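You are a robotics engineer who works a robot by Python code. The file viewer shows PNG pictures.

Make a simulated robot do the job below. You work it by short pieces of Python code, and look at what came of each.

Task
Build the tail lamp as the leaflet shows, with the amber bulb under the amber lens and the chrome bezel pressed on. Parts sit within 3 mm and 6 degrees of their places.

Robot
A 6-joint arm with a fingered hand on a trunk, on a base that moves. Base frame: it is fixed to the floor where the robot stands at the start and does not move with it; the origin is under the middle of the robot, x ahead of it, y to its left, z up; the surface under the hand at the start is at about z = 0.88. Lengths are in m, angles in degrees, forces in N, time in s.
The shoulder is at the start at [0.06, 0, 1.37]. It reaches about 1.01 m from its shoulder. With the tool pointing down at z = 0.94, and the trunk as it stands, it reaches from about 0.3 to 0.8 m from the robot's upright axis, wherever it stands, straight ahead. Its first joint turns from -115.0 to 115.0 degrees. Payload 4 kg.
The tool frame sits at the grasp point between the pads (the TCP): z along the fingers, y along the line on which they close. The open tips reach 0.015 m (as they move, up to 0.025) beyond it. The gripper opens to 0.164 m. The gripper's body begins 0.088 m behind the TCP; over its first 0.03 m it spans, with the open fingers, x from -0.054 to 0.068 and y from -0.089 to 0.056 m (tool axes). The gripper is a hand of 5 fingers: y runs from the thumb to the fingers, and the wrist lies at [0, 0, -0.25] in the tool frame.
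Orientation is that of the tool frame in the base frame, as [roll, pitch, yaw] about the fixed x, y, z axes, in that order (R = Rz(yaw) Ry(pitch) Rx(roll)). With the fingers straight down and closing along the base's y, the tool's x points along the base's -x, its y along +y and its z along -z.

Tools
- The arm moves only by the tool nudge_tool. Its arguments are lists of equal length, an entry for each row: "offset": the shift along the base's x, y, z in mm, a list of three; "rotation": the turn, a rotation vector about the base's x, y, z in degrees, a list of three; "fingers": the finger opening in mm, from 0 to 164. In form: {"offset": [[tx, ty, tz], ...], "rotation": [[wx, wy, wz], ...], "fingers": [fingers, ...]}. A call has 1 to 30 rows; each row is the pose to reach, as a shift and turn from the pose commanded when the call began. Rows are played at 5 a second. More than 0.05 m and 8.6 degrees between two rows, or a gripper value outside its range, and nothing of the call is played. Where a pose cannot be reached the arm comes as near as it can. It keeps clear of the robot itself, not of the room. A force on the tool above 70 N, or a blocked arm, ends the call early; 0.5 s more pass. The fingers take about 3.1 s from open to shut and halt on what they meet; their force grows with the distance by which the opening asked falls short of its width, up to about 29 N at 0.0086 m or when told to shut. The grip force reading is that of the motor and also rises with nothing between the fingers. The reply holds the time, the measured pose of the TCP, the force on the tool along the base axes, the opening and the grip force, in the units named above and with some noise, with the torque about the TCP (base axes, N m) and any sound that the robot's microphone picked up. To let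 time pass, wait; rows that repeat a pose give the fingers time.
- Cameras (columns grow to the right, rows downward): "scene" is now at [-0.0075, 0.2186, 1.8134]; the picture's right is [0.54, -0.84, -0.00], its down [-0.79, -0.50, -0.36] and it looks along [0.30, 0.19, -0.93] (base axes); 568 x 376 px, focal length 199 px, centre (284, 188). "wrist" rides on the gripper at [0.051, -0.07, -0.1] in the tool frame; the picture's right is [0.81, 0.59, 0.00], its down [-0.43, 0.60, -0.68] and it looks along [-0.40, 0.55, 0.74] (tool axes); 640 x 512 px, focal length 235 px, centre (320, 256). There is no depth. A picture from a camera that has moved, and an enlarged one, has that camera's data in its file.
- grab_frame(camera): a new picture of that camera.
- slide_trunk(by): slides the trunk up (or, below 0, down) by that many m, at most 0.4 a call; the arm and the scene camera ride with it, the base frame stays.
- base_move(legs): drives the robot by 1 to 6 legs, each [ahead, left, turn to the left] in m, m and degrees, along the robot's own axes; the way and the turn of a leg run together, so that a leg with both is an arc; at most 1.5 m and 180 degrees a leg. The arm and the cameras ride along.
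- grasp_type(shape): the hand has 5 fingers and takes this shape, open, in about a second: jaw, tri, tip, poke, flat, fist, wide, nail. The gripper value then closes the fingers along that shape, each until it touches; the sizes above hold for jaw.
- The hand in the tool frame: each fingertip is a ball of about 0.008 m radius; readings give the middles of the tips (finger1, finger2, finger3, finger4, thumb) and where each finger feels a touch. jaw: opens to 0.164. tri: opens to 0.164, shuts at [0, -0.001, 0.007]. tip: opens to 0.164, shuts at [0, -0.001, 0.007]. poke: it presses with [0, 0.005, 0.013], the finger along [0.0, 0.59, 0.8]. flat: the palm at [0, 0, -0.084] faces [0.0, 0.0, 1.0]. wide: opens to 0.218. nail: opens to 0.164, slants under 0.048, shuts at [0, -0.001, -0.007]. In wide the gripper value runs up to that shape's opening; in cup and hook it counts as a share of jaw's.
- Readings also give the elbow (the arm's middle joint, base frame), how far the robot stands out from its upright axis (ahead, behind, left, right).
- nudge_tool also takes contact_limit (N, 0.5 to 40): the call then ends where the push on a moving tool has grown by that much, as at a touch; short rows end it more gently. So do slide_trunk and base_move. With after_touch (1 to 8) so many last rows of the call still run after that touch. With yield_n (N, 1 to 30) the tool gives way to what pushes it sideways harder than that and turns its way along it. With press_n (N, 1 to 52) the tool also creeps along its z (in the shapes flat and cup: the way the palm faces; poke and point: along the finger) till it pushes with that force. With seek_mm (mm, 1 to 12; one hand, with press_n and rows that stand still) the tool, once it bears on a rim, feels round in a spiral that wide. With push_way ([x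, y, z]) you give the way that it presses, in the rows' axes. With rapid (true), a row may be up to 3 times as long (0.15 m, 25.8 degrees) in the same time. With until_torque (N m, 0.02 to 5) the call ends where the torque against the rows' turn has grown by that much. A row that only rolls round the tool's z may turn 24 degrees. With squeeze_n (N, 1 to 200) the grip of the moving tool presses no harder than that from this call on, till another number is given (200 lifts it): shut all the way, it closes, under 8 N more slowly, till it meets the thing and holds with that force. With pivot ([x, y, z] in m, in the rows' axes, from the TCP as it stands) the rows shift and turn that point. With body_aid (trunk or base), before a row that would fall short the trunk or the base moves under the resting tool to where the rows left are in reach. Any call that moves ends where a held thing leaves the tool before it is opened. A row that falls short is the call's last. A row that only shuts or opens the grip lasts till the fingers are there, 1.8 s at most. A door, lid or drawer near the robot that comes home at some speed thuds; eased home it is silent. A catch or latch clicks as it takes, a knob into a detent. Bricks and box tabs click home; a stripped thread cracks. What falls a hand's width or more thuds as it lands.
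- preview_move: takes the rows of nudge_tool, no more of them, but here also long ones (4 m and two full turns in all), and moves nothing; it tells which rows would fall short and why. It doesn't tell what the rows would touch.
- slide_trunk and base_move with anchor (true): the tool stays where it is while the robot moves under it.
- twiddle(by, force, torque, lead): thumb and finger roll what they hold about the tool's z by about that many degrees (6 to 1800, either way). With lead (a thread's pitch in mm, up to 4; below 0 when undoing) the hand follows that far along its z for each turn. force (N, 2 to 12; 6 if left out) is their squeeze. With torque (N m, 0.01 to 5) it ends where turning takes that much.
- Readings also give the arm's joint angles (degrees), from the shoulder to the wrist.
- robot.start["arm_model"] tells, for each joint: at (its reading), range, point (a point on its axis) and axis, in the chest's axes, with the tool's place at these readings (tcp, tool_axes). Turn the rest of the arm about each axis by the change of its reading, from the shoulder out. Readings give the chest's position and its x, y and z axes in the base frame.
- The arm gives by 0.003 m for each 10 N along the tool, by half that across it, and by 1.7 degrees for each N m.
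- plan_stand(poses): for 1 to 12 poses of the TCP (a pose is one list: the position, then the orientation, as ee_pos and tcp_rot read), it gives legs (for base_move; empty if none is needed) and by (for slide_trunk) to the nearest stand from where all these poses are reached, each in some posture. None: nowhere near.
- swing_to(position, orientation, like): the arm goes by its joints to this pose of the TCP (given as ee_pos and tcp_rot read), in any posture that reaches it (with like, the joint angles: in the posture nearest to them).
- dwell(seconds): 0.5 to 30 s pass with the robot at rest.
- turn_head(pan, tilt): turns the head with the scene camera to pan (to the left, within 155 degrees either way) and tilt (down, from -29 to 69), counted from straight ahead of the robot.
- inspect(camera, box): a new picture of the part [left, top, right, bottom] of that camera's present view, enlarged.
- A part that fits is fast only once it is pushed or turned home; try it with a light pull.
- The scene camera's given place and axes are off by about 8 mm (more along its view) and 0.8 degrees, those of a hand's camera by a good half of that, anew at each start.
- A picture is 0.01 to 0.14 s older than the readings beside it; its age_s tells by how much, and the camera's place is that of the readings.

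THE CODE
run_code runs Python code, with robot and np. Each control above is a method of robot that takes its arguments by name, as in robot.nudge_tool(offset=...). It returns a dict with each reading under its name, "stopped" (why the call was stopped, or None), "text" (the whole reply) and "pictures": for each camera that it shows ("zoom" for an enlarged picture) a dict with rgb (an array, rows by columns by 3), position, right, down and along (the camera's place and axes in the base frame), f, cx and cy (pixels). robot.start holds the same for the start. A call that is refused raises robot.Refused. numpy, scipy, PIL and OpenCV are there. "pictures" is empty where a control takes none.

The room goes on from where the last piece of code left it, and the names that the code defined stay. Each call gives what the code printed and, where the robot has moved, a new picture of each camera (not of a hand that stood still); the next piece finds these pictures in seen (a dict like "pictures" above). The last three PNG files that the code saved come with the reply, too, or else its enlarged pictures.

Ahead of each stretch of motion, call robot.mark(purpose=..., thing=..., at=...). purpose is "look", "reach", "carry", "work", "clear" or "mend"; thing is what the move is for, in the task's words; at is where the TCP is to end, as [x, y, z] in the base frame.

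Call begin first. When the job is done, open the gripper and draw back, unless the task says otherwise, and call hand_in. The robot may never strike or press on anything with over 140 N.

Request:
begin()

```text
The code runs in /workdir/runs/start0.
t: 0.0
ee_pos: [0.5036, -0.072, 1.1852]
tcp_rot: [180.0, -0.1, -180.0]
wrist_force: [0.0, 0.5, 0.1]
ft_torque: [0.01, 0.02, 0.0]
width: 0.1641
grasp_force: 0.0
shape: jaw
fingertips: [[0.0849, -0.0283, 0.0074], [0.0532, 0.0724, 0.0071], [-0.0526, 0.0729, 0.0067], [-0.0849, -0.0273, 0.0076], [0.0, -0.0902, 0.0069]]
joint angles: [9.2, 16.5, 0.0, 119.1, 0.0, 44.4, -99.2]
elbow: [0.1932, -0.0236, 1.6977]
trunk travel left (down, up): [-0.898, 0.092]
robot x, y, heading: [0.0008, -0.0011, 0.2]
stands out: [0.601, 0.308, 0.308, 0.308]
chest position: [0.0016, 0.0006, 1.3704]
chest axes: [[1.0, 0.0, -0.0012], [0.0, 1.0, -0.0006], [0.0012, 0.0006, 1.0]]
head pan, tilt: [32.5, 68.8]
at 0 s; pictures: scene, wrist
```

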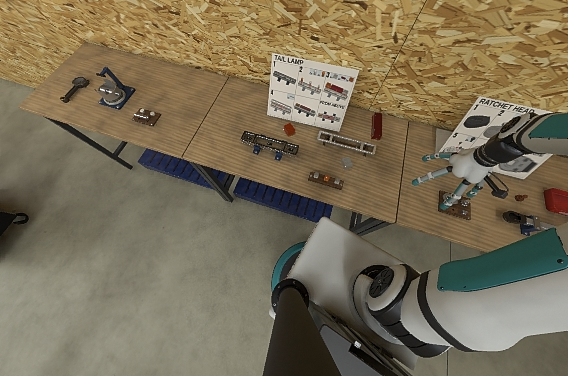

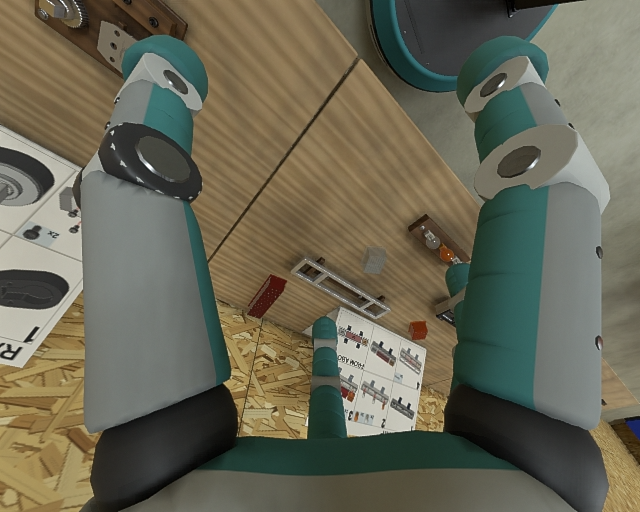

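```python
import json
print(robot.start.keys())
print(robot.start["arm_model"])
for k,v in robot.start["pictures"].items():
    print(k,{a:b for a,b in v.items() if a!='rgb'})
r=robot.inspect(camera="scene",box=[260,48,365,138])
print(r['text'])
r2=robot.inspect(camera="scene",box=[232,105,392,205])
```

```text
dict_keys(['stopped', 'text', 't', 'ee_pos', 'tcp_rot', 'wrist_force', 'ft_torque', 'width', 'grasp_force', 'shape', 'fingertips', 'joint angles', 'elbow', 'trunk travel left (down, up)', 'robot x, y, heading', 'stands out', 'chest position', 'chest axes', 'head pan, tilt', 'pictures', 'arm_model'])
{'at': [9.22, 16.48, 0.0, 119.08, -0.01, 44.43, -99.21], 'range': [[-112.0, 112.0], [-18.0, 155.0], [0.0, 0.0], [2.0, 147.0], [-164.0, 164.0], [-81.0, 81.0], [-172.0, 172.0]], 'point': [[0.0585, -0.0008, -0.0996], [0.0584, -0.0009, 0.0004], [0.0879, -0.0057, 0.1019], [0.1937, -0.0231, 0.3278], [0.3106, -0.042, 0.2628], [0.5008, -0.0727, 0.0667], [0.5009, -0.0727, -0.0033]], 'axis': [[0.0012, 0.0006, -1.0], [0.1602, 0.9871, 0.0008], [0.0, 0.0, 0.0], [0.1602, 0.9871, 0.0008], [0.6919, -0.1117, -0.7133], [0.1601, 0.9871, 0.0007], [0.0012, 0.0005, -1.0]], 'slides': [False, False, False, False, False, False, False], 'tcp': [0.5011, -0.0726, -0.1833], 'tool_axes': [[-1.0, 0.0, -0.0012], [0.0, 1.0, 0.0005], [0.0012, 0.0005, -1.0]]}
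scene {'position': array([-0.0075,  0.2186,  1.8134]), 'right': array([ 5.369e-01, -8.437e-01, -1.000e-04]), 'down': array([-0.7868, -0.5006, -0.3611]), 'along': array([ 0.3046,  0.194 , -0.9325]), 'f': 199.0, 'cx': 284.0, 'cy': 188.0, 'age_s': 0.034}
wrist {'position': array([ 0.4523, -0.1401,  1.2856]), 'right': array([-0.8094,  0.5872,  0.0011]), 'down': array([0.4327, 0.5952, 0.6772]), 'along': array([ 0.397 ,  0.5486, -0.7358]), 'f': 234.7, 'cx': 320.0, 'cy': 256.0, 'age_s': 0.029}
4.18 times; it has an f, cx and cy of its own
at 0 s; pictures: 002_zoom.png, 003_zoom.png
```

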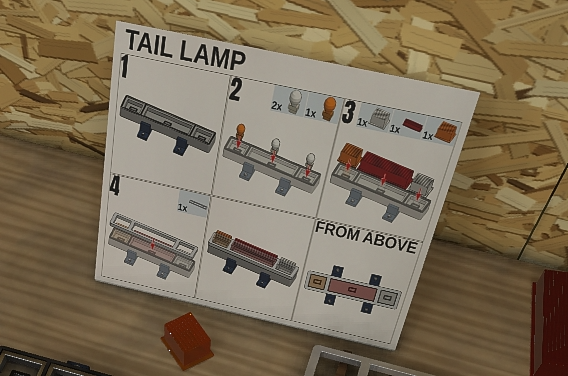

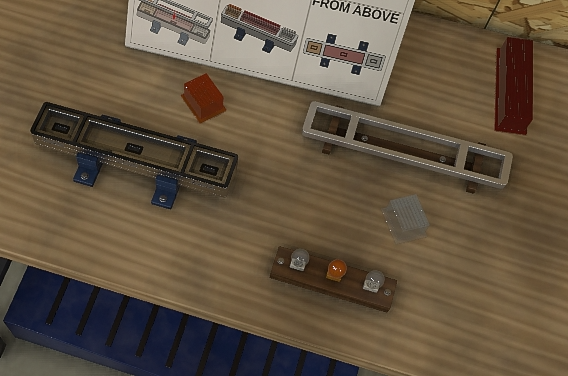

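```python
from PIL import Image
import cv2
def zoom(cam,box,name=None,scale=1):
    r=robot.inspect(camera=cam,box=[int(b) for b in box])
    p=r['pictures']['zoom']
    if name:
        im=Image.fromarray(p['rgb'])
        if scale!=1: im=im.resize((int(im.width*scale),int(im.height*scale)),Image.LANCZOS)
        im.save(name)
    return p
a=zoom("scene",[268,56,320,100],'a.png',2)
b=zoom("scene",[305,60,360,105],'b.png',2)
c=zoom("scene",[265,88,350,135],'c.png',2)
print({k:v for k,v in a.items() if k!='rgb'},a['rgb'].shape)
```

```text
{'position': array([-0.0075,  0.2186,  1.8134]), 'right': array([ 5.369e-01, -8.437e-01, -1.000e-04]), 'down': array([-0.7868, -0.5006, -0.3611]), 'along': array([ 0.3046,  0.194 , -0.9325]), 'f': 1700.4, 'cx': 198.5, 'cy': 1128.0, 'age_s': 0.034} (376, 568, 3)
at 0 s; pictures: a.png, b.png, c.png
```

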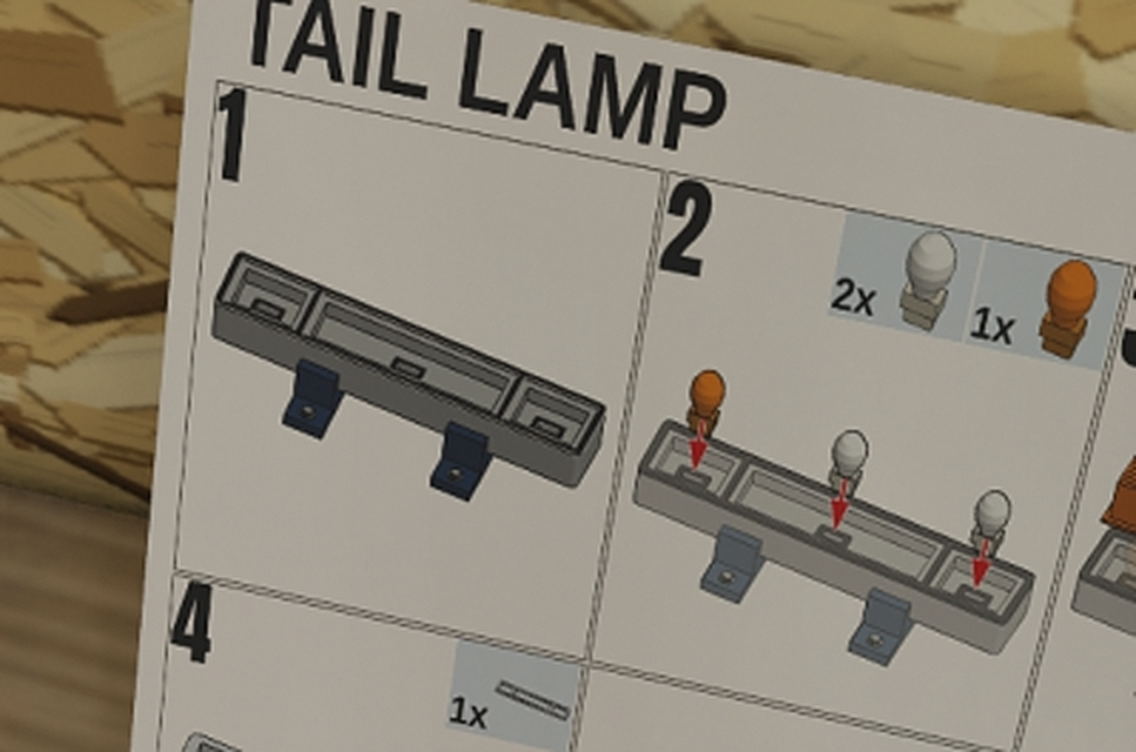

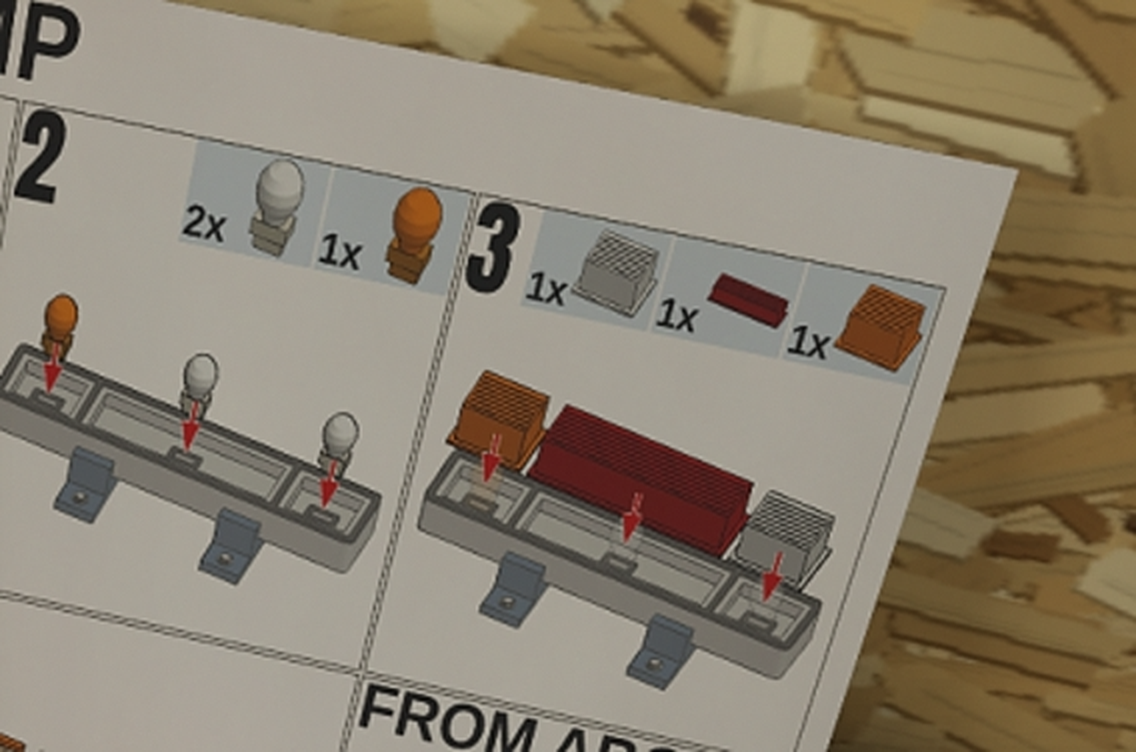

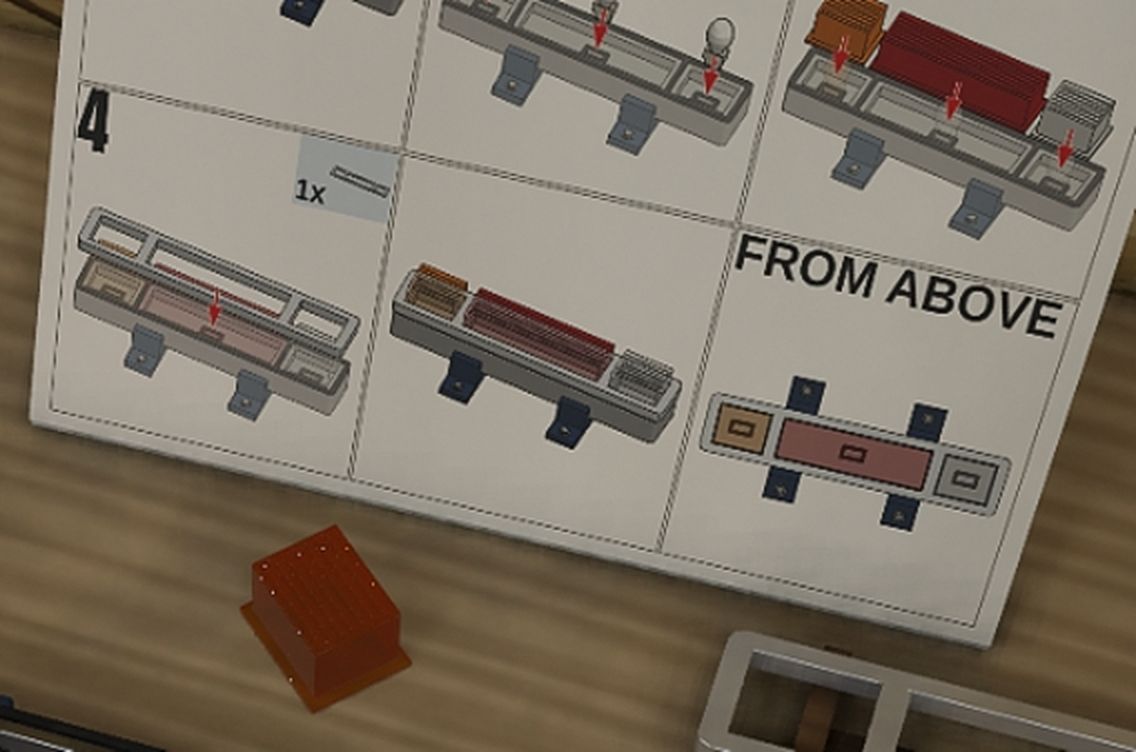

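```python
S0={}
S0['h']=zoom("scene",[236,118,306,164],'a.png',2)
S0['bulbs']=zoom("scene",[302,152,358,192],'b.png',2)
S0['bez']=zoom("scene",[312,108,390,160],'c.png',2)
```

```text
at 0 s; pictures: a.png, b.png, c.png
```

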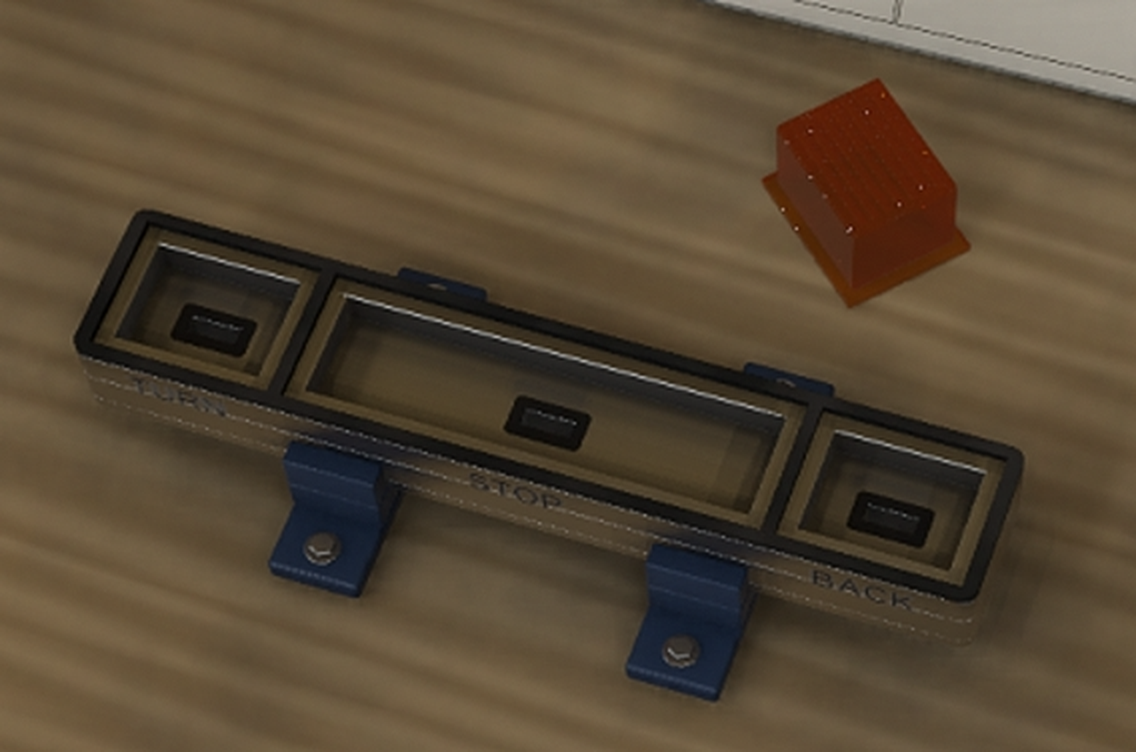

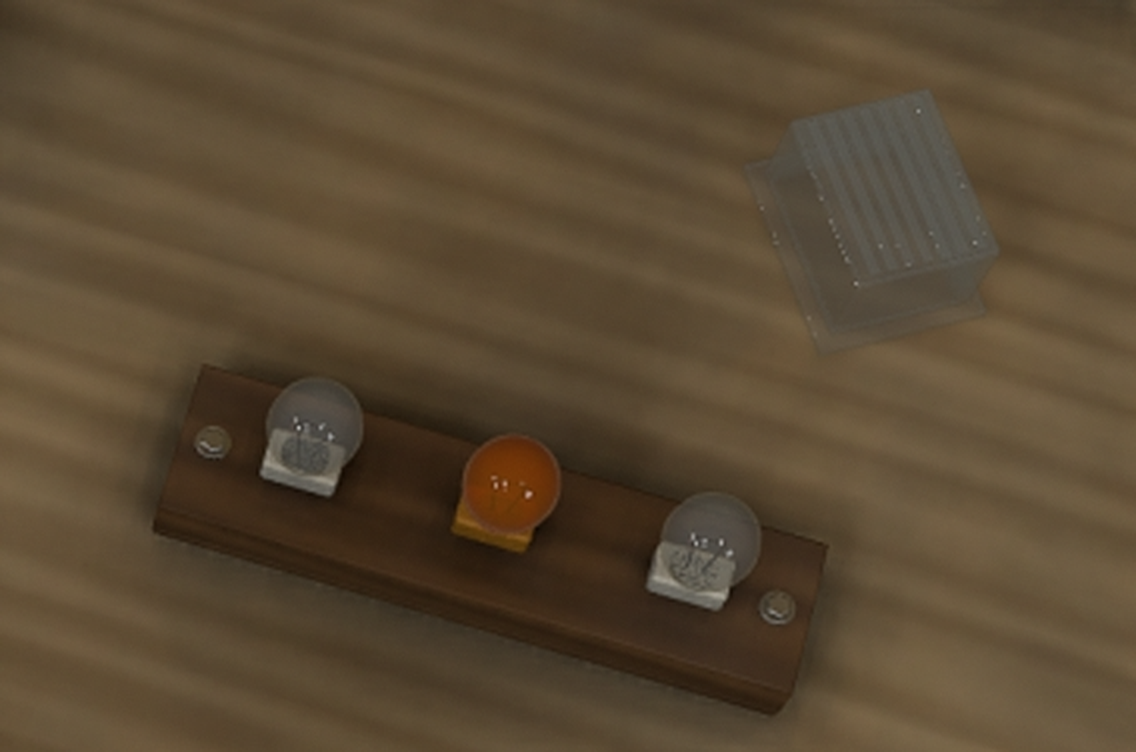

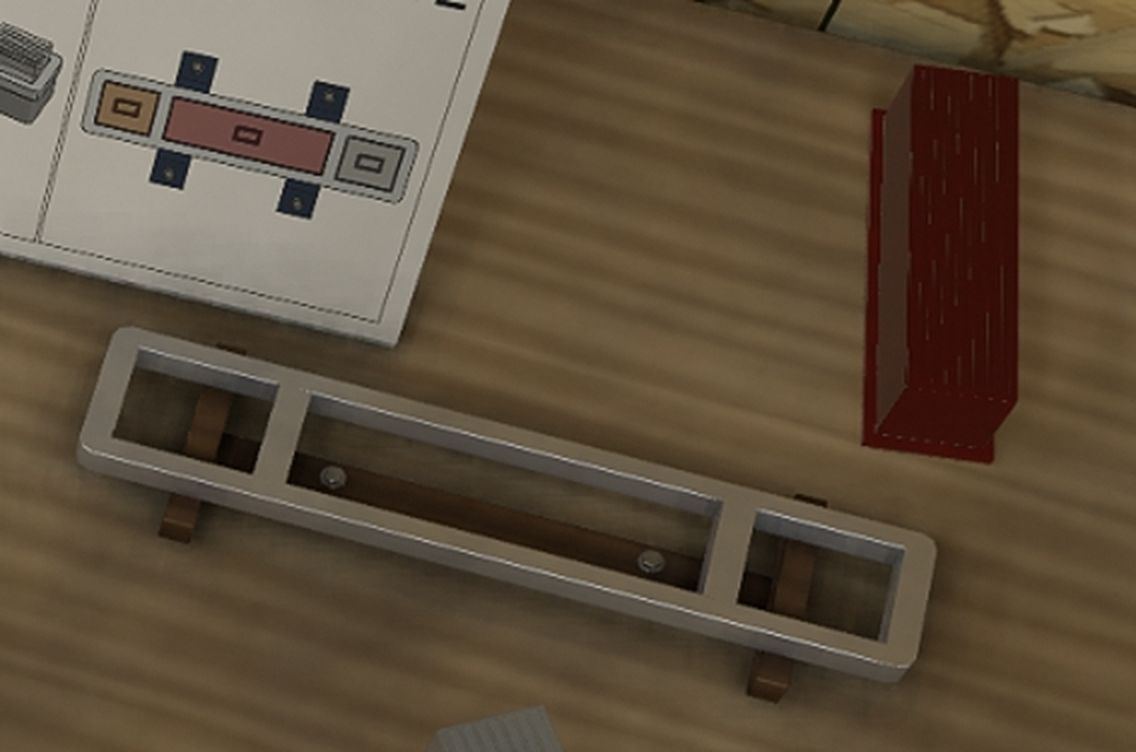

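```python
np.set_printoptions(precision=4,suppress=True)
def ray(p,u,v):
    d=p['along']+p['right']*(u-p['cx'])/p['f']+p['down']*(v-p['cy'])/p['f']
    return d/np.linalg.norm(d)
def bp(p,u,v,z,s=1):
    d=ray(p,u/s,v/s); return p['position']+d*(z-p['position'][2])/d[2]
def proj(p,X,s=1):
    d=np.asarray(X)-p['position']; w=d@p['along']
    return np.stack([p['cx']+p['f']*(d@p['right'])/w,p['cy']+p['f']*(d@p['down'])/w],-1)*s
h=S0['h']
for n,(u,v,z) in dict(sockL=(214,328,.89),sockM=(548,422,.89),sockR=(891,518,.89),c1=(138,207,.91),c2=(1027,448,.91),c3=(975,606,.91),c4=(72,350,.91),a1=(762,182,.88),a2=(850,307,.88),a3=(971,246,.88)).items(): print(n,bp(h,u,v,z,2))
h=S0['bulbs']
for n,(u,v,z) in dict(b1=(314,424,.925),b2=(512,483,.925),b3=(711,540,.925),l1=(746,165,.88),l2=(820,353,.88),l3=(986,313,.88)).items(): print(n,bp(h,u,v,z,2))
h=S0['bez']
for n,(u,v,z) in dict(z1=(118,322,.91),z2=(941,536,.91),z3=(910,672,.91),z4=(75,455,.91),r1=(873,109,.88),r2=(863,445,.88),r3=(993,462,.88),lf=(397,347,.88)).items(): print(n,bp(h,u,v,z,2))
h=robot.start['pictures']['scene']
for n,(u,v,z) in dict(e1=(183,157,.88),e2=(394,223,.88),e3=(20,108,.88),w1=(410,120,.88),w2=(228,76,.88),lf1=(267,115,.88),lf2=(340,132,.88),e4=(500,250,.88)).items(): print(n,bp(h,u,v,z))
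```

```text
sockL [0.4403 0.7312 0.89  ]
sockM [0.4701 0.6145 0.89  ]
sockR [0.5001 0.4978 0.89  ]
c1 [0.4561 0.7704 0.91  ]
c2 [0.5356 0.4682 0.91  ]
c3 [0.4758 0.4519 0.91  ]
c4 [0.3983 0.7547 0.91  ]
a1 [0.5973 0.6107 0.88  ]
a2 [0.5696 0.5571 0.88  ]
a3 [0.6136 0.535  0.88  ]
b1 [0.4283 0.3067 0.925 ]
b2 [0.4411 0.2551 0.925 ]
b3 [0.4544 0.2041 0.925 ]
l1 [0.5864 0.2475 0.88  ]
l2 [0.5445 0.2035 0.88  ]
l3 [0.5804 0.1701 0.88  ]
z1 [0.6798 0.4228 0.91  ]
z2 [0.7587 0.1219 0.91  ]
z3 [0.6991 0.1087 0.91  ]
z4 [0.6187 0.4075 0.91  ]
r1 [0.9583 0.2218 0.88  ]
r2 [0.8063 0.1602 0.88  ]
r3 [0.8258 0.115  0.88  ]
lf [0.7507 0.332  0.88  ]
e1 [0.1573 0.9645 0.88  ]
e2 [ 0.4264 -0.1191  0.88  ]
e3 [-0.1158  2.0144  0.88  ]
w1 [1.0461 0.0235 0.88  ]
w2 [0.7558 1.1314 0.88  ]
lf1 [0.6311 0.7433 0.88  ]
lf2 [0.7531 0.3281 0.88  ]
e4 [ 0.5661 -0.5653  0.88  ]
at 0 s; pictures: none, as the robot has not moved
```

```python
S0['hand']=zoom("scene",[400,120,535,215],'a.png',2)
S0['floor']=zoom("scene",[200,150,440,320],'b.png',2)
S0['w']=zoom("wrist",[240,200,470,384],'c.png',1.5)
P=[[0.44,0.731,0.93,180,0,-166],[0.428,0.307,0.93,180,0,-166],[0.454,0.204,0.93,180,0,-166],[0.689,0.265,0.92,180,0,-166],[0.605,0.573,0.91,180,0,-166]]
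print(robot.plan_stand(poses=P)['text'])
print(robot.plan_stand(poses=P+[[0.892,0.168,0.91,180,0,-158]])['text'])
print(robot.plan_stand(poses=[[0.892,0.168,0.91,180,0,-158],[0.47,0.6145,0.93,180,0,-76]])['text'])
```

```text
legs: [[0.075, 0.225, 0.0]]
by: -0.1
legs: None
by: None
legs: None
by: None
at 0 s; pictures: scene, wrist, a.png, b.png, c.png
```

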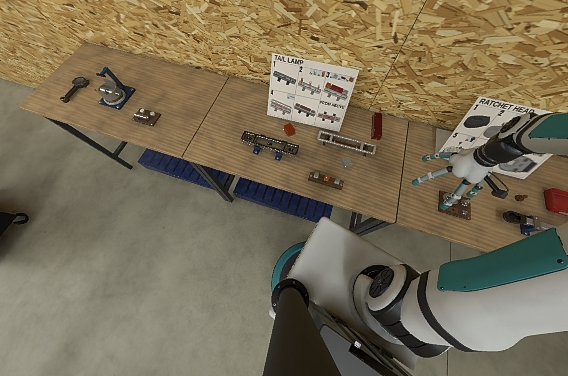

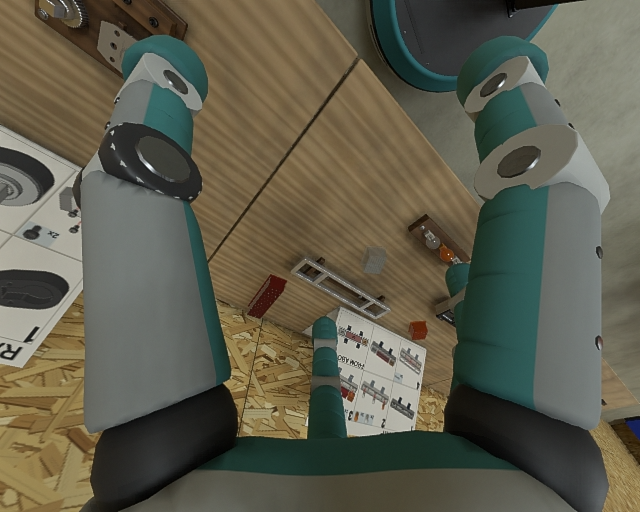

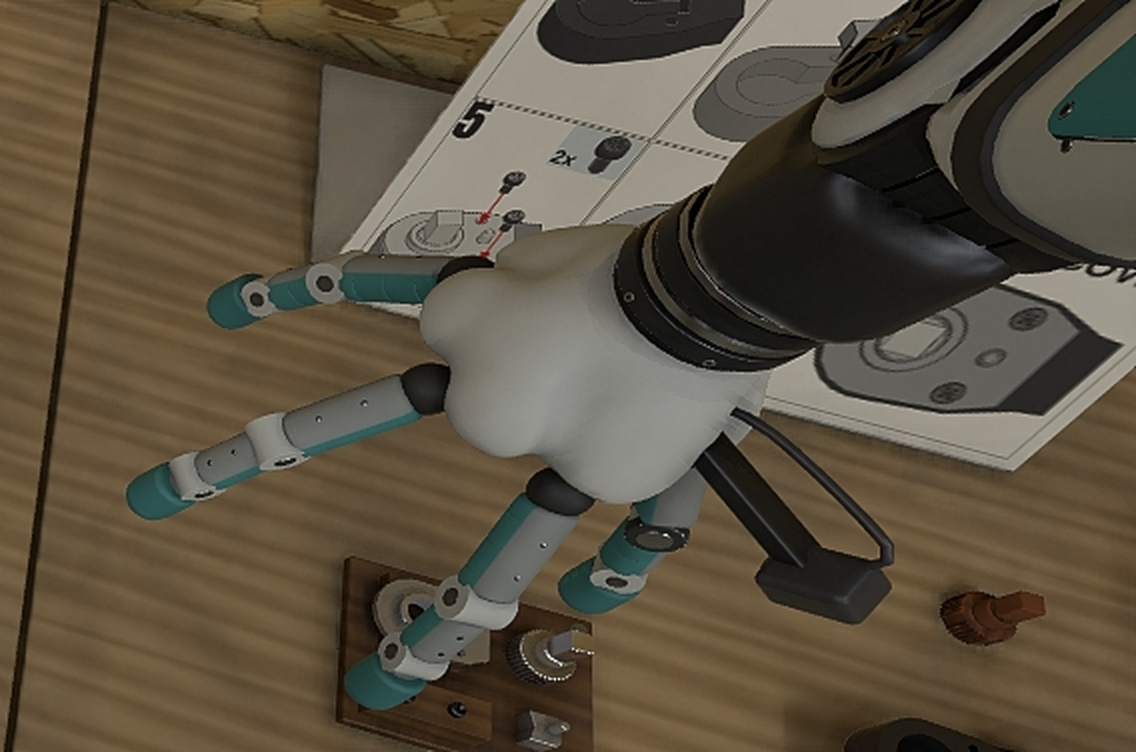

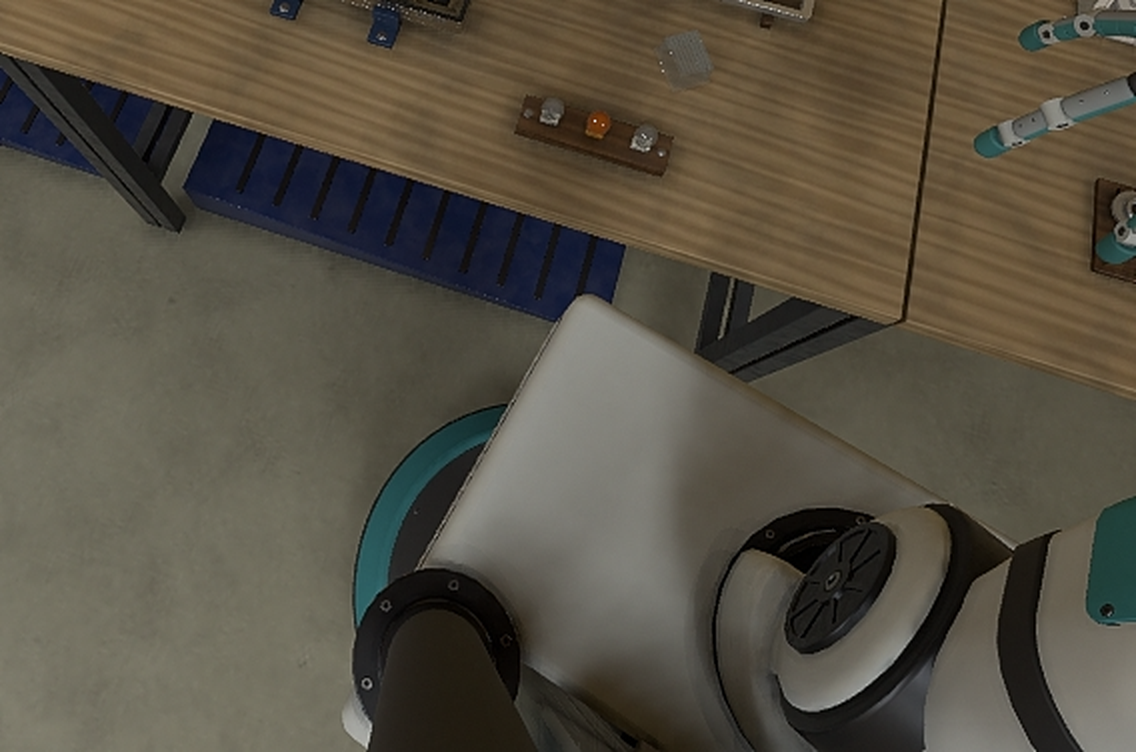

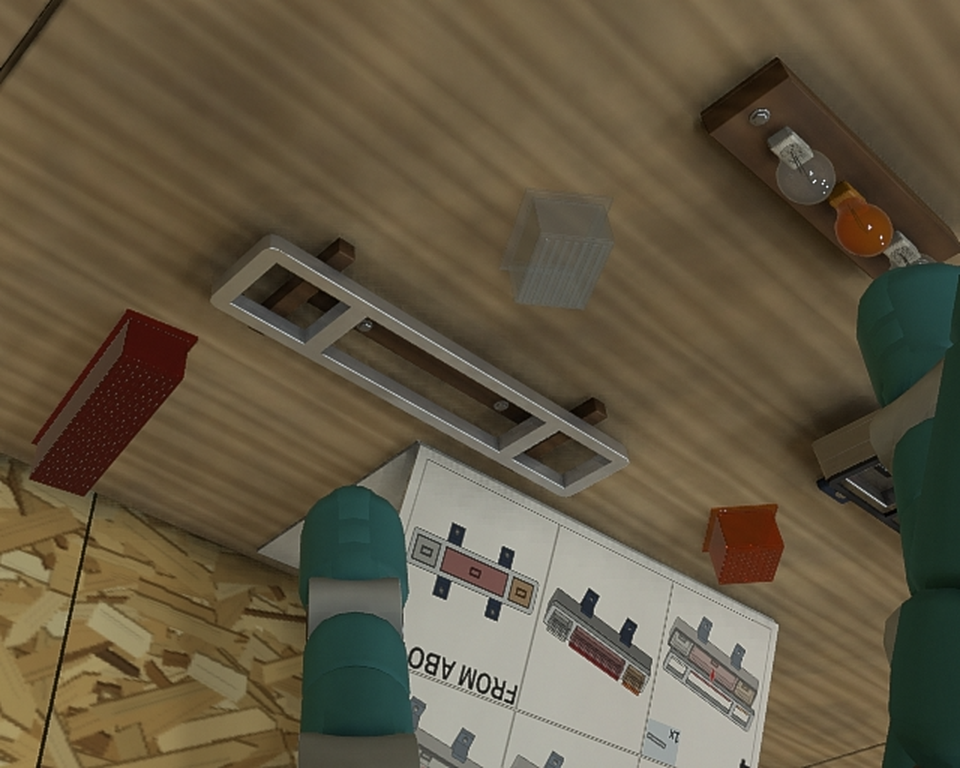

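```python
def tri(obs):
    A=np.zeros((3,3));b=np.zeros(3)
    for p,u,v,s in obs:
        d=ray(p,u/s,v/s);M=np.eye(3)-np.outer(d,d);A+=M;b+=M@p['position']
    X=np.linalg.solve(A,b)
    res=[np.linalg.norm(np.cross(ray(p,u/s,v/s),X-p['position'])) for p,u,v,s in obs]
    return X,np.array(res)
w=S0['w']
th=np.radians(14.3); N=np.array([np.cos(th),np.sin(th),0]);T=np.array([-np.sin(th),np.cos(th),0])
def nt(X): return np.array([X@N,X@T,X[2]])
for n,o in dict(b3=[(S0['bulbs'],711,540,2),(w,806,177,1.5)],b2=[(S0['bulbs'],512,483,2),(w,864,230,1.5)],
  screw=[(S0['bulbs'],777,607,2),(w,760,117,1.5)],
  red_fr=[(S0['bez'],993,462,2),(w,128,310,1.5)],red_fl=[(S0['bez'],863,445,2),(w,198,338,1.5)],
  red_top_far_r=[(S0['bez'],1018,77,2),(w,31,479,1.5)],red_top_far_l=[(S0['bez'],915,65,2),(w,84,495,1.5)],
  lf=[(S0['bez'],397,347,2),(w,418,441,1.5)],
  bz_in=[(S0['bez'],905,547,2),(w,229,303,1.5)],bz_in2=[(S0['bez'],138,347,2),(w,565,484,1.5)],
  amb=[(S0['h'],971,246,2),(w,712,508,1.5)],amb2=[(S0['h'],850,307,2),(w,777,505,1.5)],ambtop=[(S0['h'],879,78,2),(w,719,584,1.5)],
  lftop=[(robot.start['pictures']['scene'],359,69,1),(robot.start['pictures']['scene'],359,69,1)]).items():
    try:
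        X,res=tri(o);print(n,X,nt(X),res)
    except Exception as e: print(n,e)
f=S0['floor']
for n,(u,v,z) in dict(pal=(188,203,0),pal2=(555,322,0.0),paltop=(186,186,0.1),leg=(175,232,0),leg2=(700,352,0),base=(353,600,0.2),ch=(585,293,1.25)).items(): X=bp(f,u,v,z,2);print(n,X,nt(X))
sc=robot.start['pictures']['scene']
for z in (1.05,1.1,1.15): print(z,nt(bp(sc,359,69,z)),nt(bp(sc,272,53,z)))
```

```text
b3 [0.4433 0.2051 0.9491] [0.4802 0.0892 0.9491] [0.0014 0.0014]
b2 [0.4315 0.2548 0.9472] [0.4811 0.1403 0.9472] [0.0016 0.0016]
screw [0.4481 0.182  0.9256] [0.4792 0.0657 0.9256] [0.0016 0.0016]
red_fr [0.7872 0.1192 0.9141] [ 0.7922 -0.0789  0.9141] [0.0062 0.0062]
red_fl [0.7725 0.1622 0.9109] [ 0.7886 -0.0336  0.9109] [0.0052 0.0052]
red_top_far_r [0.9325 0.1827 0.9357] [ 0.9488 -0.0533  0.9357] [0.0083 0.0083]
red_top_far_l [0.9203 0.2177 0.9335] [ 0.9455 -0.0163  0.9335] [0.0076 0.0076]
lf [0.7257 0.3284 0.9052] [0.7843 0.139  0.9052] [0.0035 0.0035]
bz_in [0.722  0.1333 0.9327] [ 0.7326 -0.0491  0.9327] [0.0048 0.0048]
bz_in2 [0.6615 0.4078 0.9207] [0.7418 0.2318 0.9207] [0.0034 0.0034]
amb [0.5992 0.528  0.8994] [0.711  0.3636 0.8994] [0.0013 0.0013]
amb2 [0.5583 0.5503 0.8991] [0.6769 0.3953 0.8991] [0.0004 0.0004]
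ambtop [0.6222 0.5798 0.9282] [0.7462 0.4082 0.9282] [0.0006 0.0006]
lftop [0.6757 0.3412 1.3125] [0.7391 0.1637 1.3125] [0. 0.]
pal [0.258  0.9574 0.    ] [0.4865 0.864  0.    ]
pal2 [0.459  0.1572 0.    ] [0.4836 0.039  0.    ]
paltop [0.2707 0.9429 0.1   ] [0.4952 0.8469 0.1   ]
leg [ 0.1907  0.9406 -0.    ] [ 0.4171  0.8643 -0.    ]
leg2 [ 0.5641 -0.1228  0.    ] [ 0.5163 -0.2583  0.    ]
base [-0.1756  0.2212  0.2   ] [-0.1155  0.2577  0.2   ]
ch [0.1645 0.1923 1.25  ] [0.2069 0.1457 1.25  ]
1.05 [1.1019 0.1375 1.05  ] [1.0742 0.6215 1.05  ]
1.1 [1.0328 0.1425 1.1   ] [1.0069 0.5948 1.1   ]
1.15 [0.9637 0.1475 1.15  ] [0.9396 0.5681 1.15  ]
at 0 s; pictures: none, as the robot has not moved
```

```python
S0['wb']=zoom("wrist",[340,0,600,208],'a.png',1.5)
def B(n,t,z): return n*N+t*T+np.array([0,0,z])
for nn in (0.84,0.86,0.88,0.90):
    P=[list(B(nn,-0.05,0.92))+[180,0,-158],list(B(0.6,0.6,0.94))+[180,0,104],list(B(0.48,0.14,0.94))+[180,0,104]]
    print(nn,robot.plan_stand(poses=P)['text'].replace('\n',' '))
S0['red']=zoom("scene",[362,104,396,146],'b.png',2)
S0['wbulb']=zoom("wrist",[400,205,480,275],'c.png',1.5)
```

```text
0.84 legs: [[0.075, 0.225, 0.0]] by: -0.1
0.86 legs: [[0.075, 0.225, 0.0]] by: -0.1
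0.88 legs: None by: None
0.9 legs: None by: None
at 0 s; pictures: scene, wrist, a.png, b.png, c.png
```

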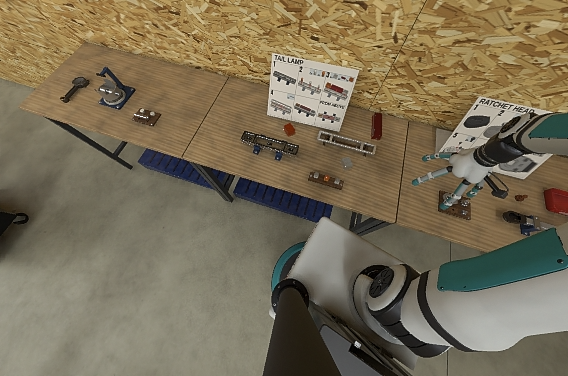

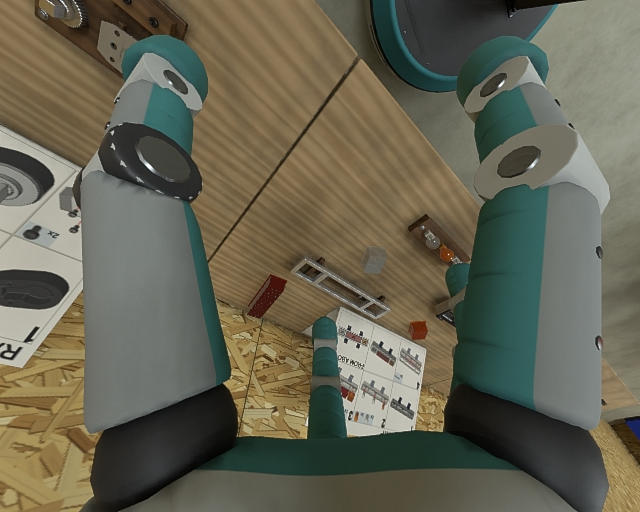

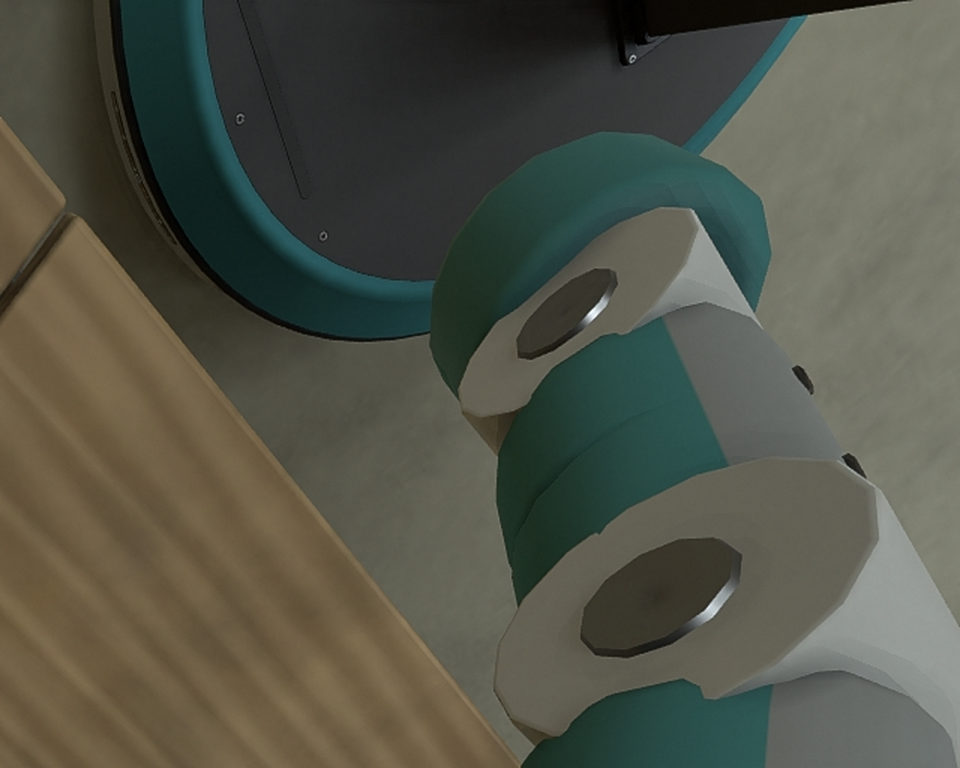

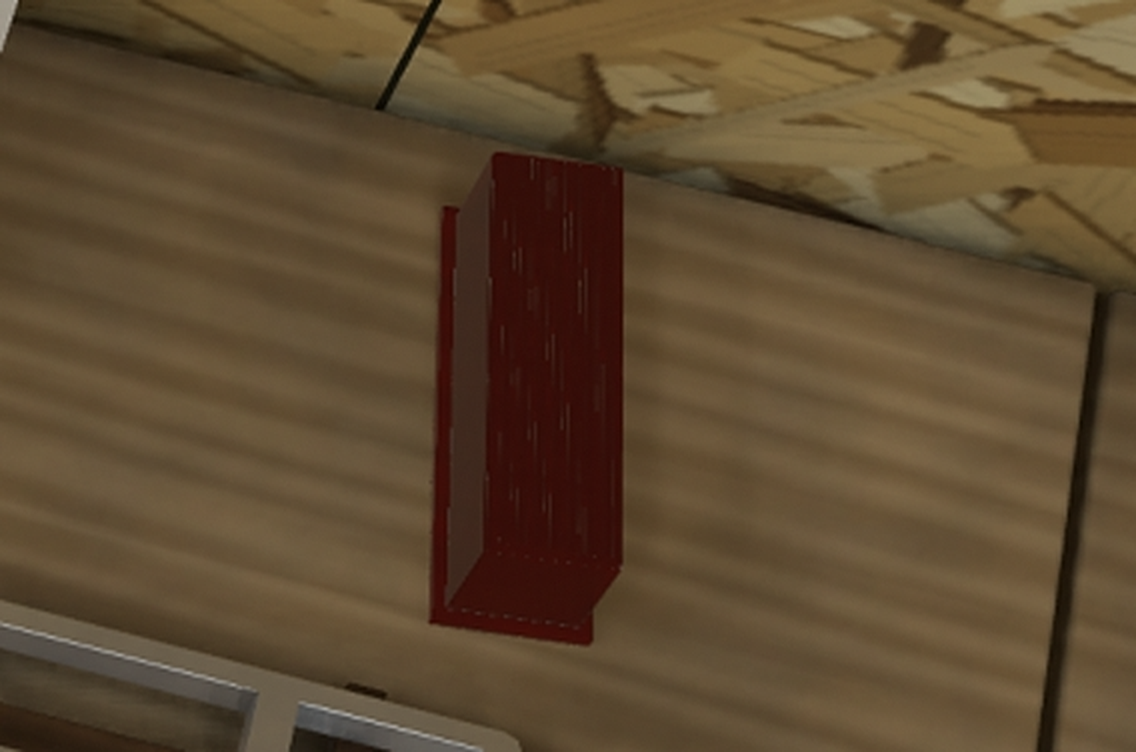

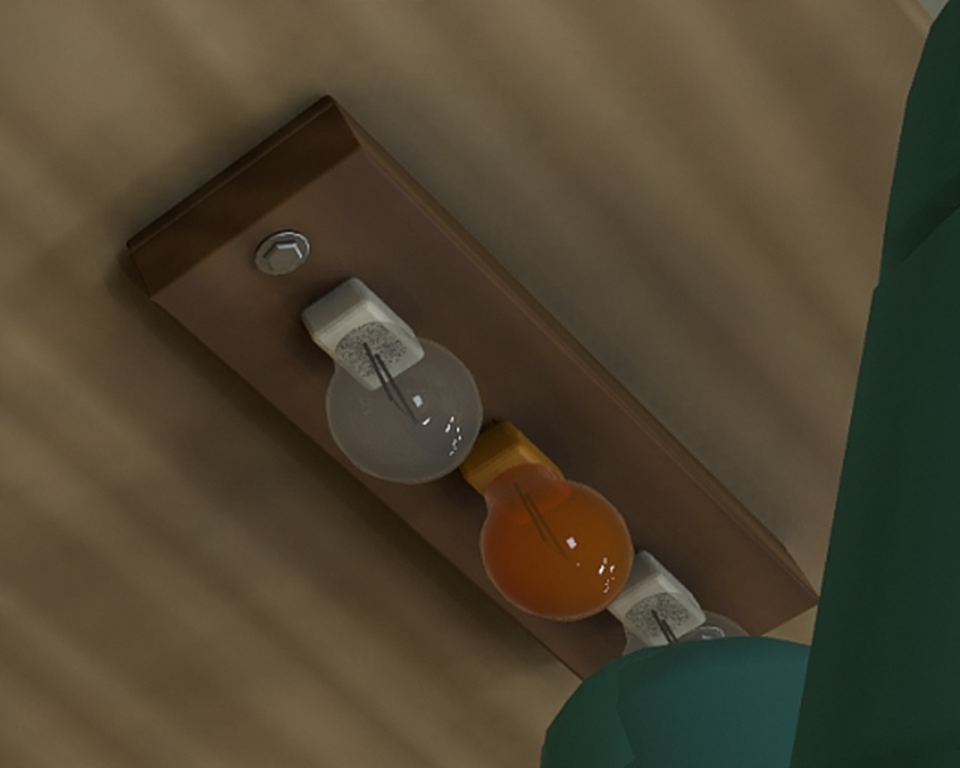

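```python
robot.mark(purpose="reach",thing="amber bulb",at=[0.4315,0.2548,0.955])
r=robot.base_move(legs=[[0.103,0.166,14.1]])
print(r['text'])
if not r['stopped']:
    r=robot.slide_trunk(by=-0.08)
    print(r['text'])
```

```text
t: 2.0
ee_pos: [0.5894, 0.231, 1.1857]
tcp_rot: [-179.9, -0.1, -166.0]
wrist_force: [0.4, 0.3, -0.1]
ft_torque: [-0.01, -0.01, -0.02]
width: 0.1641
grasp_force: 0.1
shape: jaw
fingertips: [[0.0849, -0.0283, 0.0074], [0.0532, 0.0724, 0.0071], [-0.0526, 0.0729, 0.0067], [-0.0849, -0.0273, 0.0076], [0.0, -0.0902, 0.0069]]
joint angles: [9.2, 16.5, 0.0, 119.0, -0.1, 44.5, -99.1]
elbow: [0.2765, 0.2058, 1.6978]
trunk travel left (down, up): [-0.898, 0.092]
robot x, y, heading: [0.0843, 0.1758, 13.9]
stands out: [0.601, 0.343, 0.308, 0.308]
chest position: [0.0838, 0.1796, 1.37]
chest axes: [[0.9704, 0.2414, -0.0015], [-0.2415, 0.9704, -0.001], [0.0012, 0.0014, 1.0]]
head pan, tilt: [32.5, 68.8]
t: 3.6
ee_pos: [0.5904, 0.2284, 1.1058]
tcp_rot: [-179.9, 0.0, -166.0]
wrist_force: [0.6, 0.5, 0.7]
ft_torque: [-0.02, 0.01, 0.03]
width: 0.1641
grasp_force: 0.1
shape: jaw
fingertips: [[0.0849, -0.0283, 0.0074], [0.0532, 0.0724, 0.0071], [-0.0526, 0.0729, 0.0067], [-0.0849, -0.0273, 0.0076], [0.0, -0.0902, 0.0069]]
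joint angles: [9.2, 16.4, 0.0, 119.0, -0.1, 44.6, -99.2]
elbow: [0.2782, 0.2013, 1.6158]
trunk travel left (down, up): [-0.818, 0.172]
robot x, y, heading: [0.0843, 0.1758, 13.9]
stands out: [0.6, 0.343, 0.308, 0.308]
chest position: [0.0853, 0.1778, 1.2898]
chest axes: [[0.9704, 0.2413, -0.001], [-0.2413, 0.9704, -0.0006], [0.0009, 0.0009, 1.0]]
head pan, tilt: [32.5, 68.8]
at 4 s; pictures: scene, wrist
```

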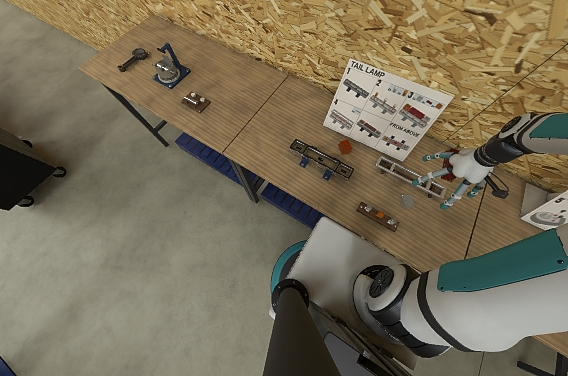

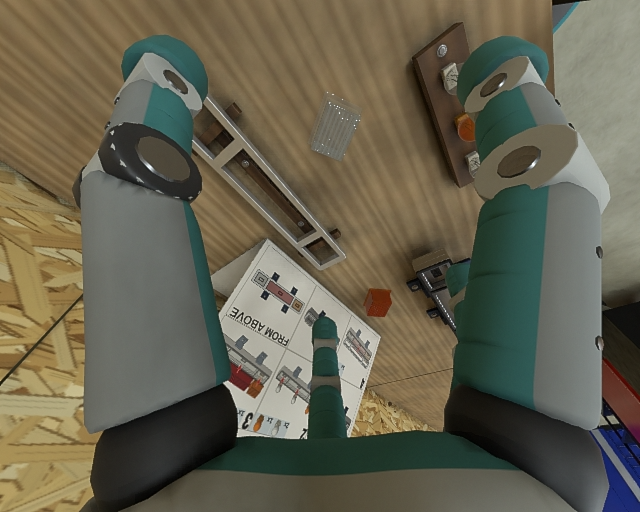

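```python
DB={}
def Z(key,cam,box,name=None,scale=2):
    p=zoom(cam,box,name,scale); p['cam']=cam; DB[key]=p; return p
for k,v in S0.items():
    v['cam']='wrist' if k.startswith('w') else 'scene'; DB['0'+k]=v
Z('1h','scene',[286,134,360,186],'a.png')
Z('1b','scene',[350,188,420,234],'b.png')
Z('1z','scene',[370,148,454,204],'c.png')
for k in ('1h','1b','1z'): print(DB[k]['position'],DB[k]['along'],DB[k]['f'])
```

```text
[0.0232 0.3871 1.7329] [ 0.2489  0.2617 -0.9325] 1438.8
[0.0232 0.3871 1.7329] [ 0.2489  0.2617 -0.9325] 1614.6
[0.0232 0.3871 1.7329] [ 0.2489  0.2617 -0.9325] 1336.0
at 4 s; pictures: a.png, b.png, c.png
```

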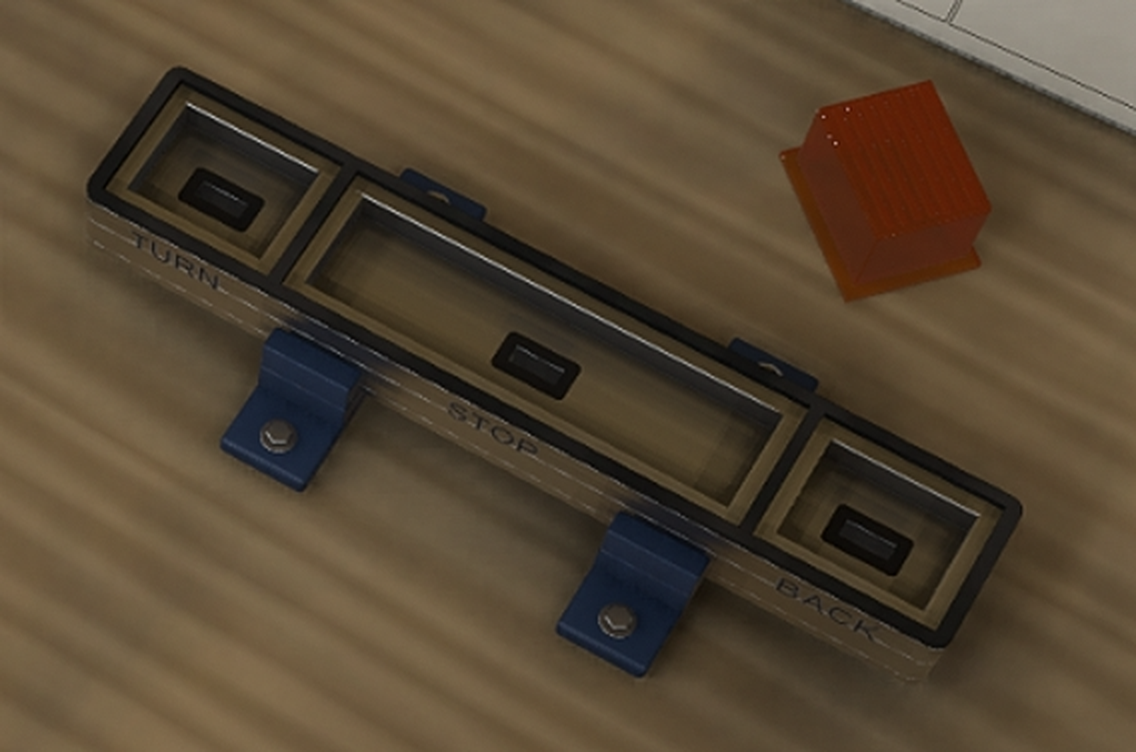

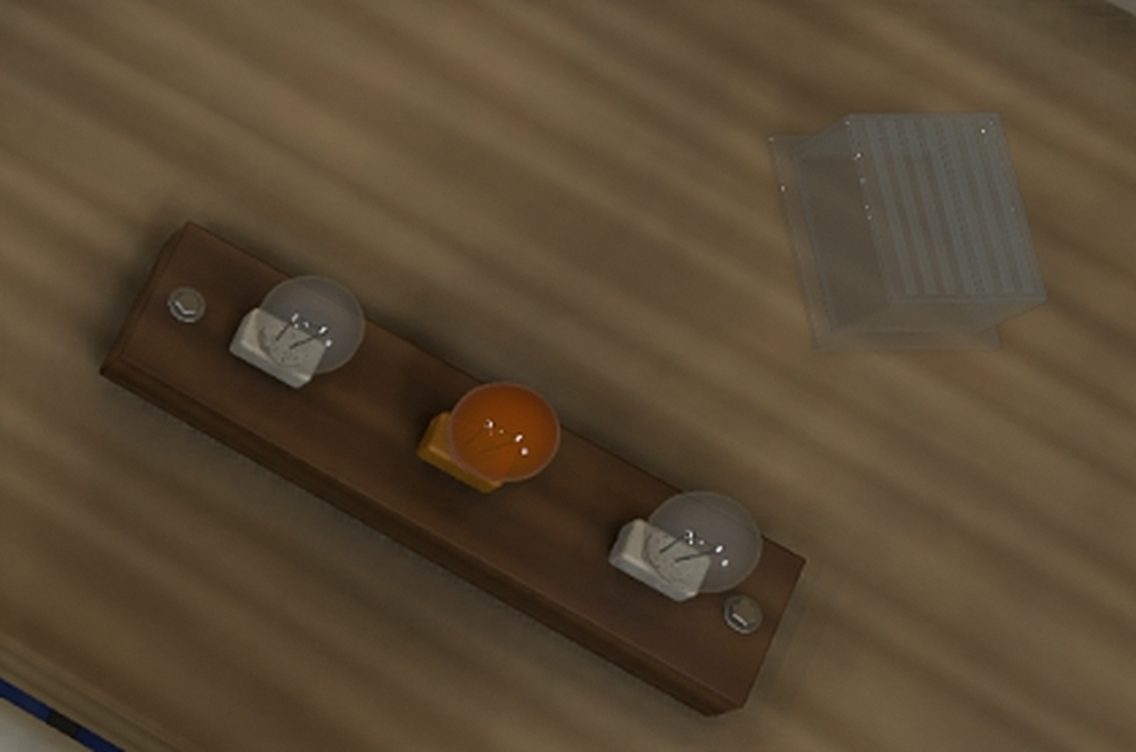

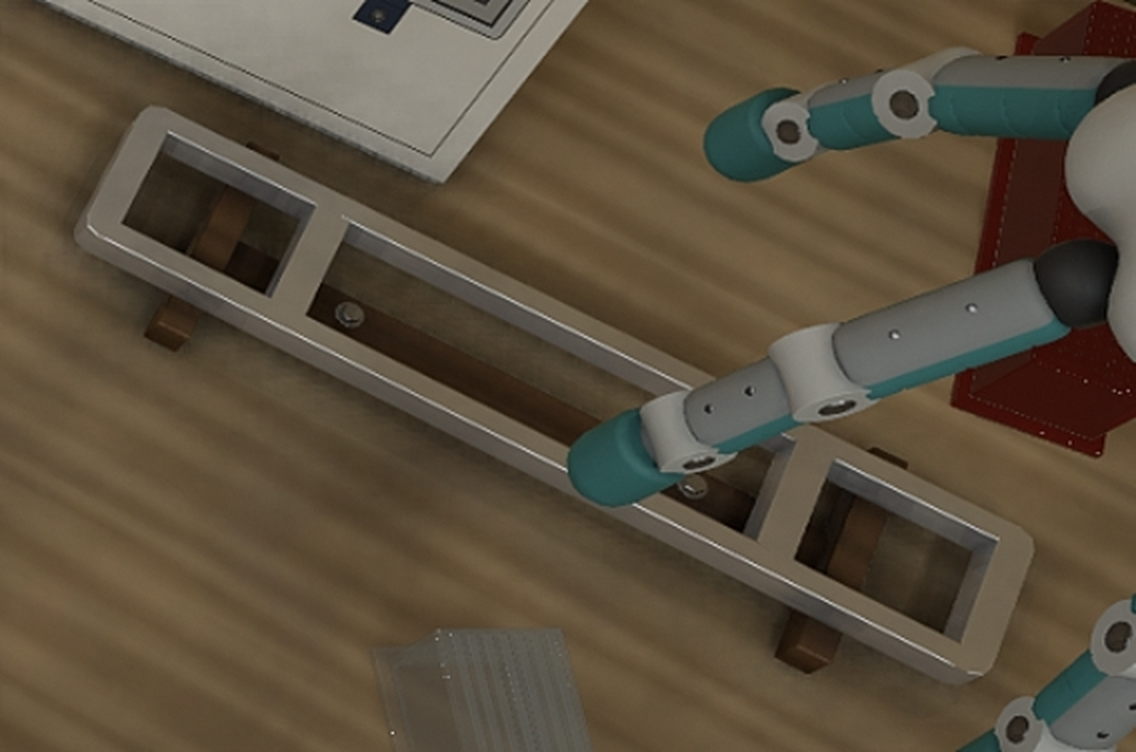

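```python
Z('1wz','wrist',[180,85,400,275],'a.png',1.75)
Z('1wb','wrist',[390,15,530,195],'b.png',1.75)
Z('1wh','wrist',[355,240,475,336],'c.png',1.75)
for k in ('1wz','1wb','1wh'): print(DB[k]['position'],DB[k]['along'],DB[k]['f'])
```

```text
[0.5571 0.1486 1.2063] [ 0.2538  0.6277 -0.736 ] 632.5
[0.5571 0.1486 1.2063] [ 0.2538  0.6277 -0.736 ] 667.6
[0.5571 0.1486 1.2063] [ 0.2538  0.6277 -0.736 ] 1251.8
at 4 s; pictures: a.png, b.png, c.png
```

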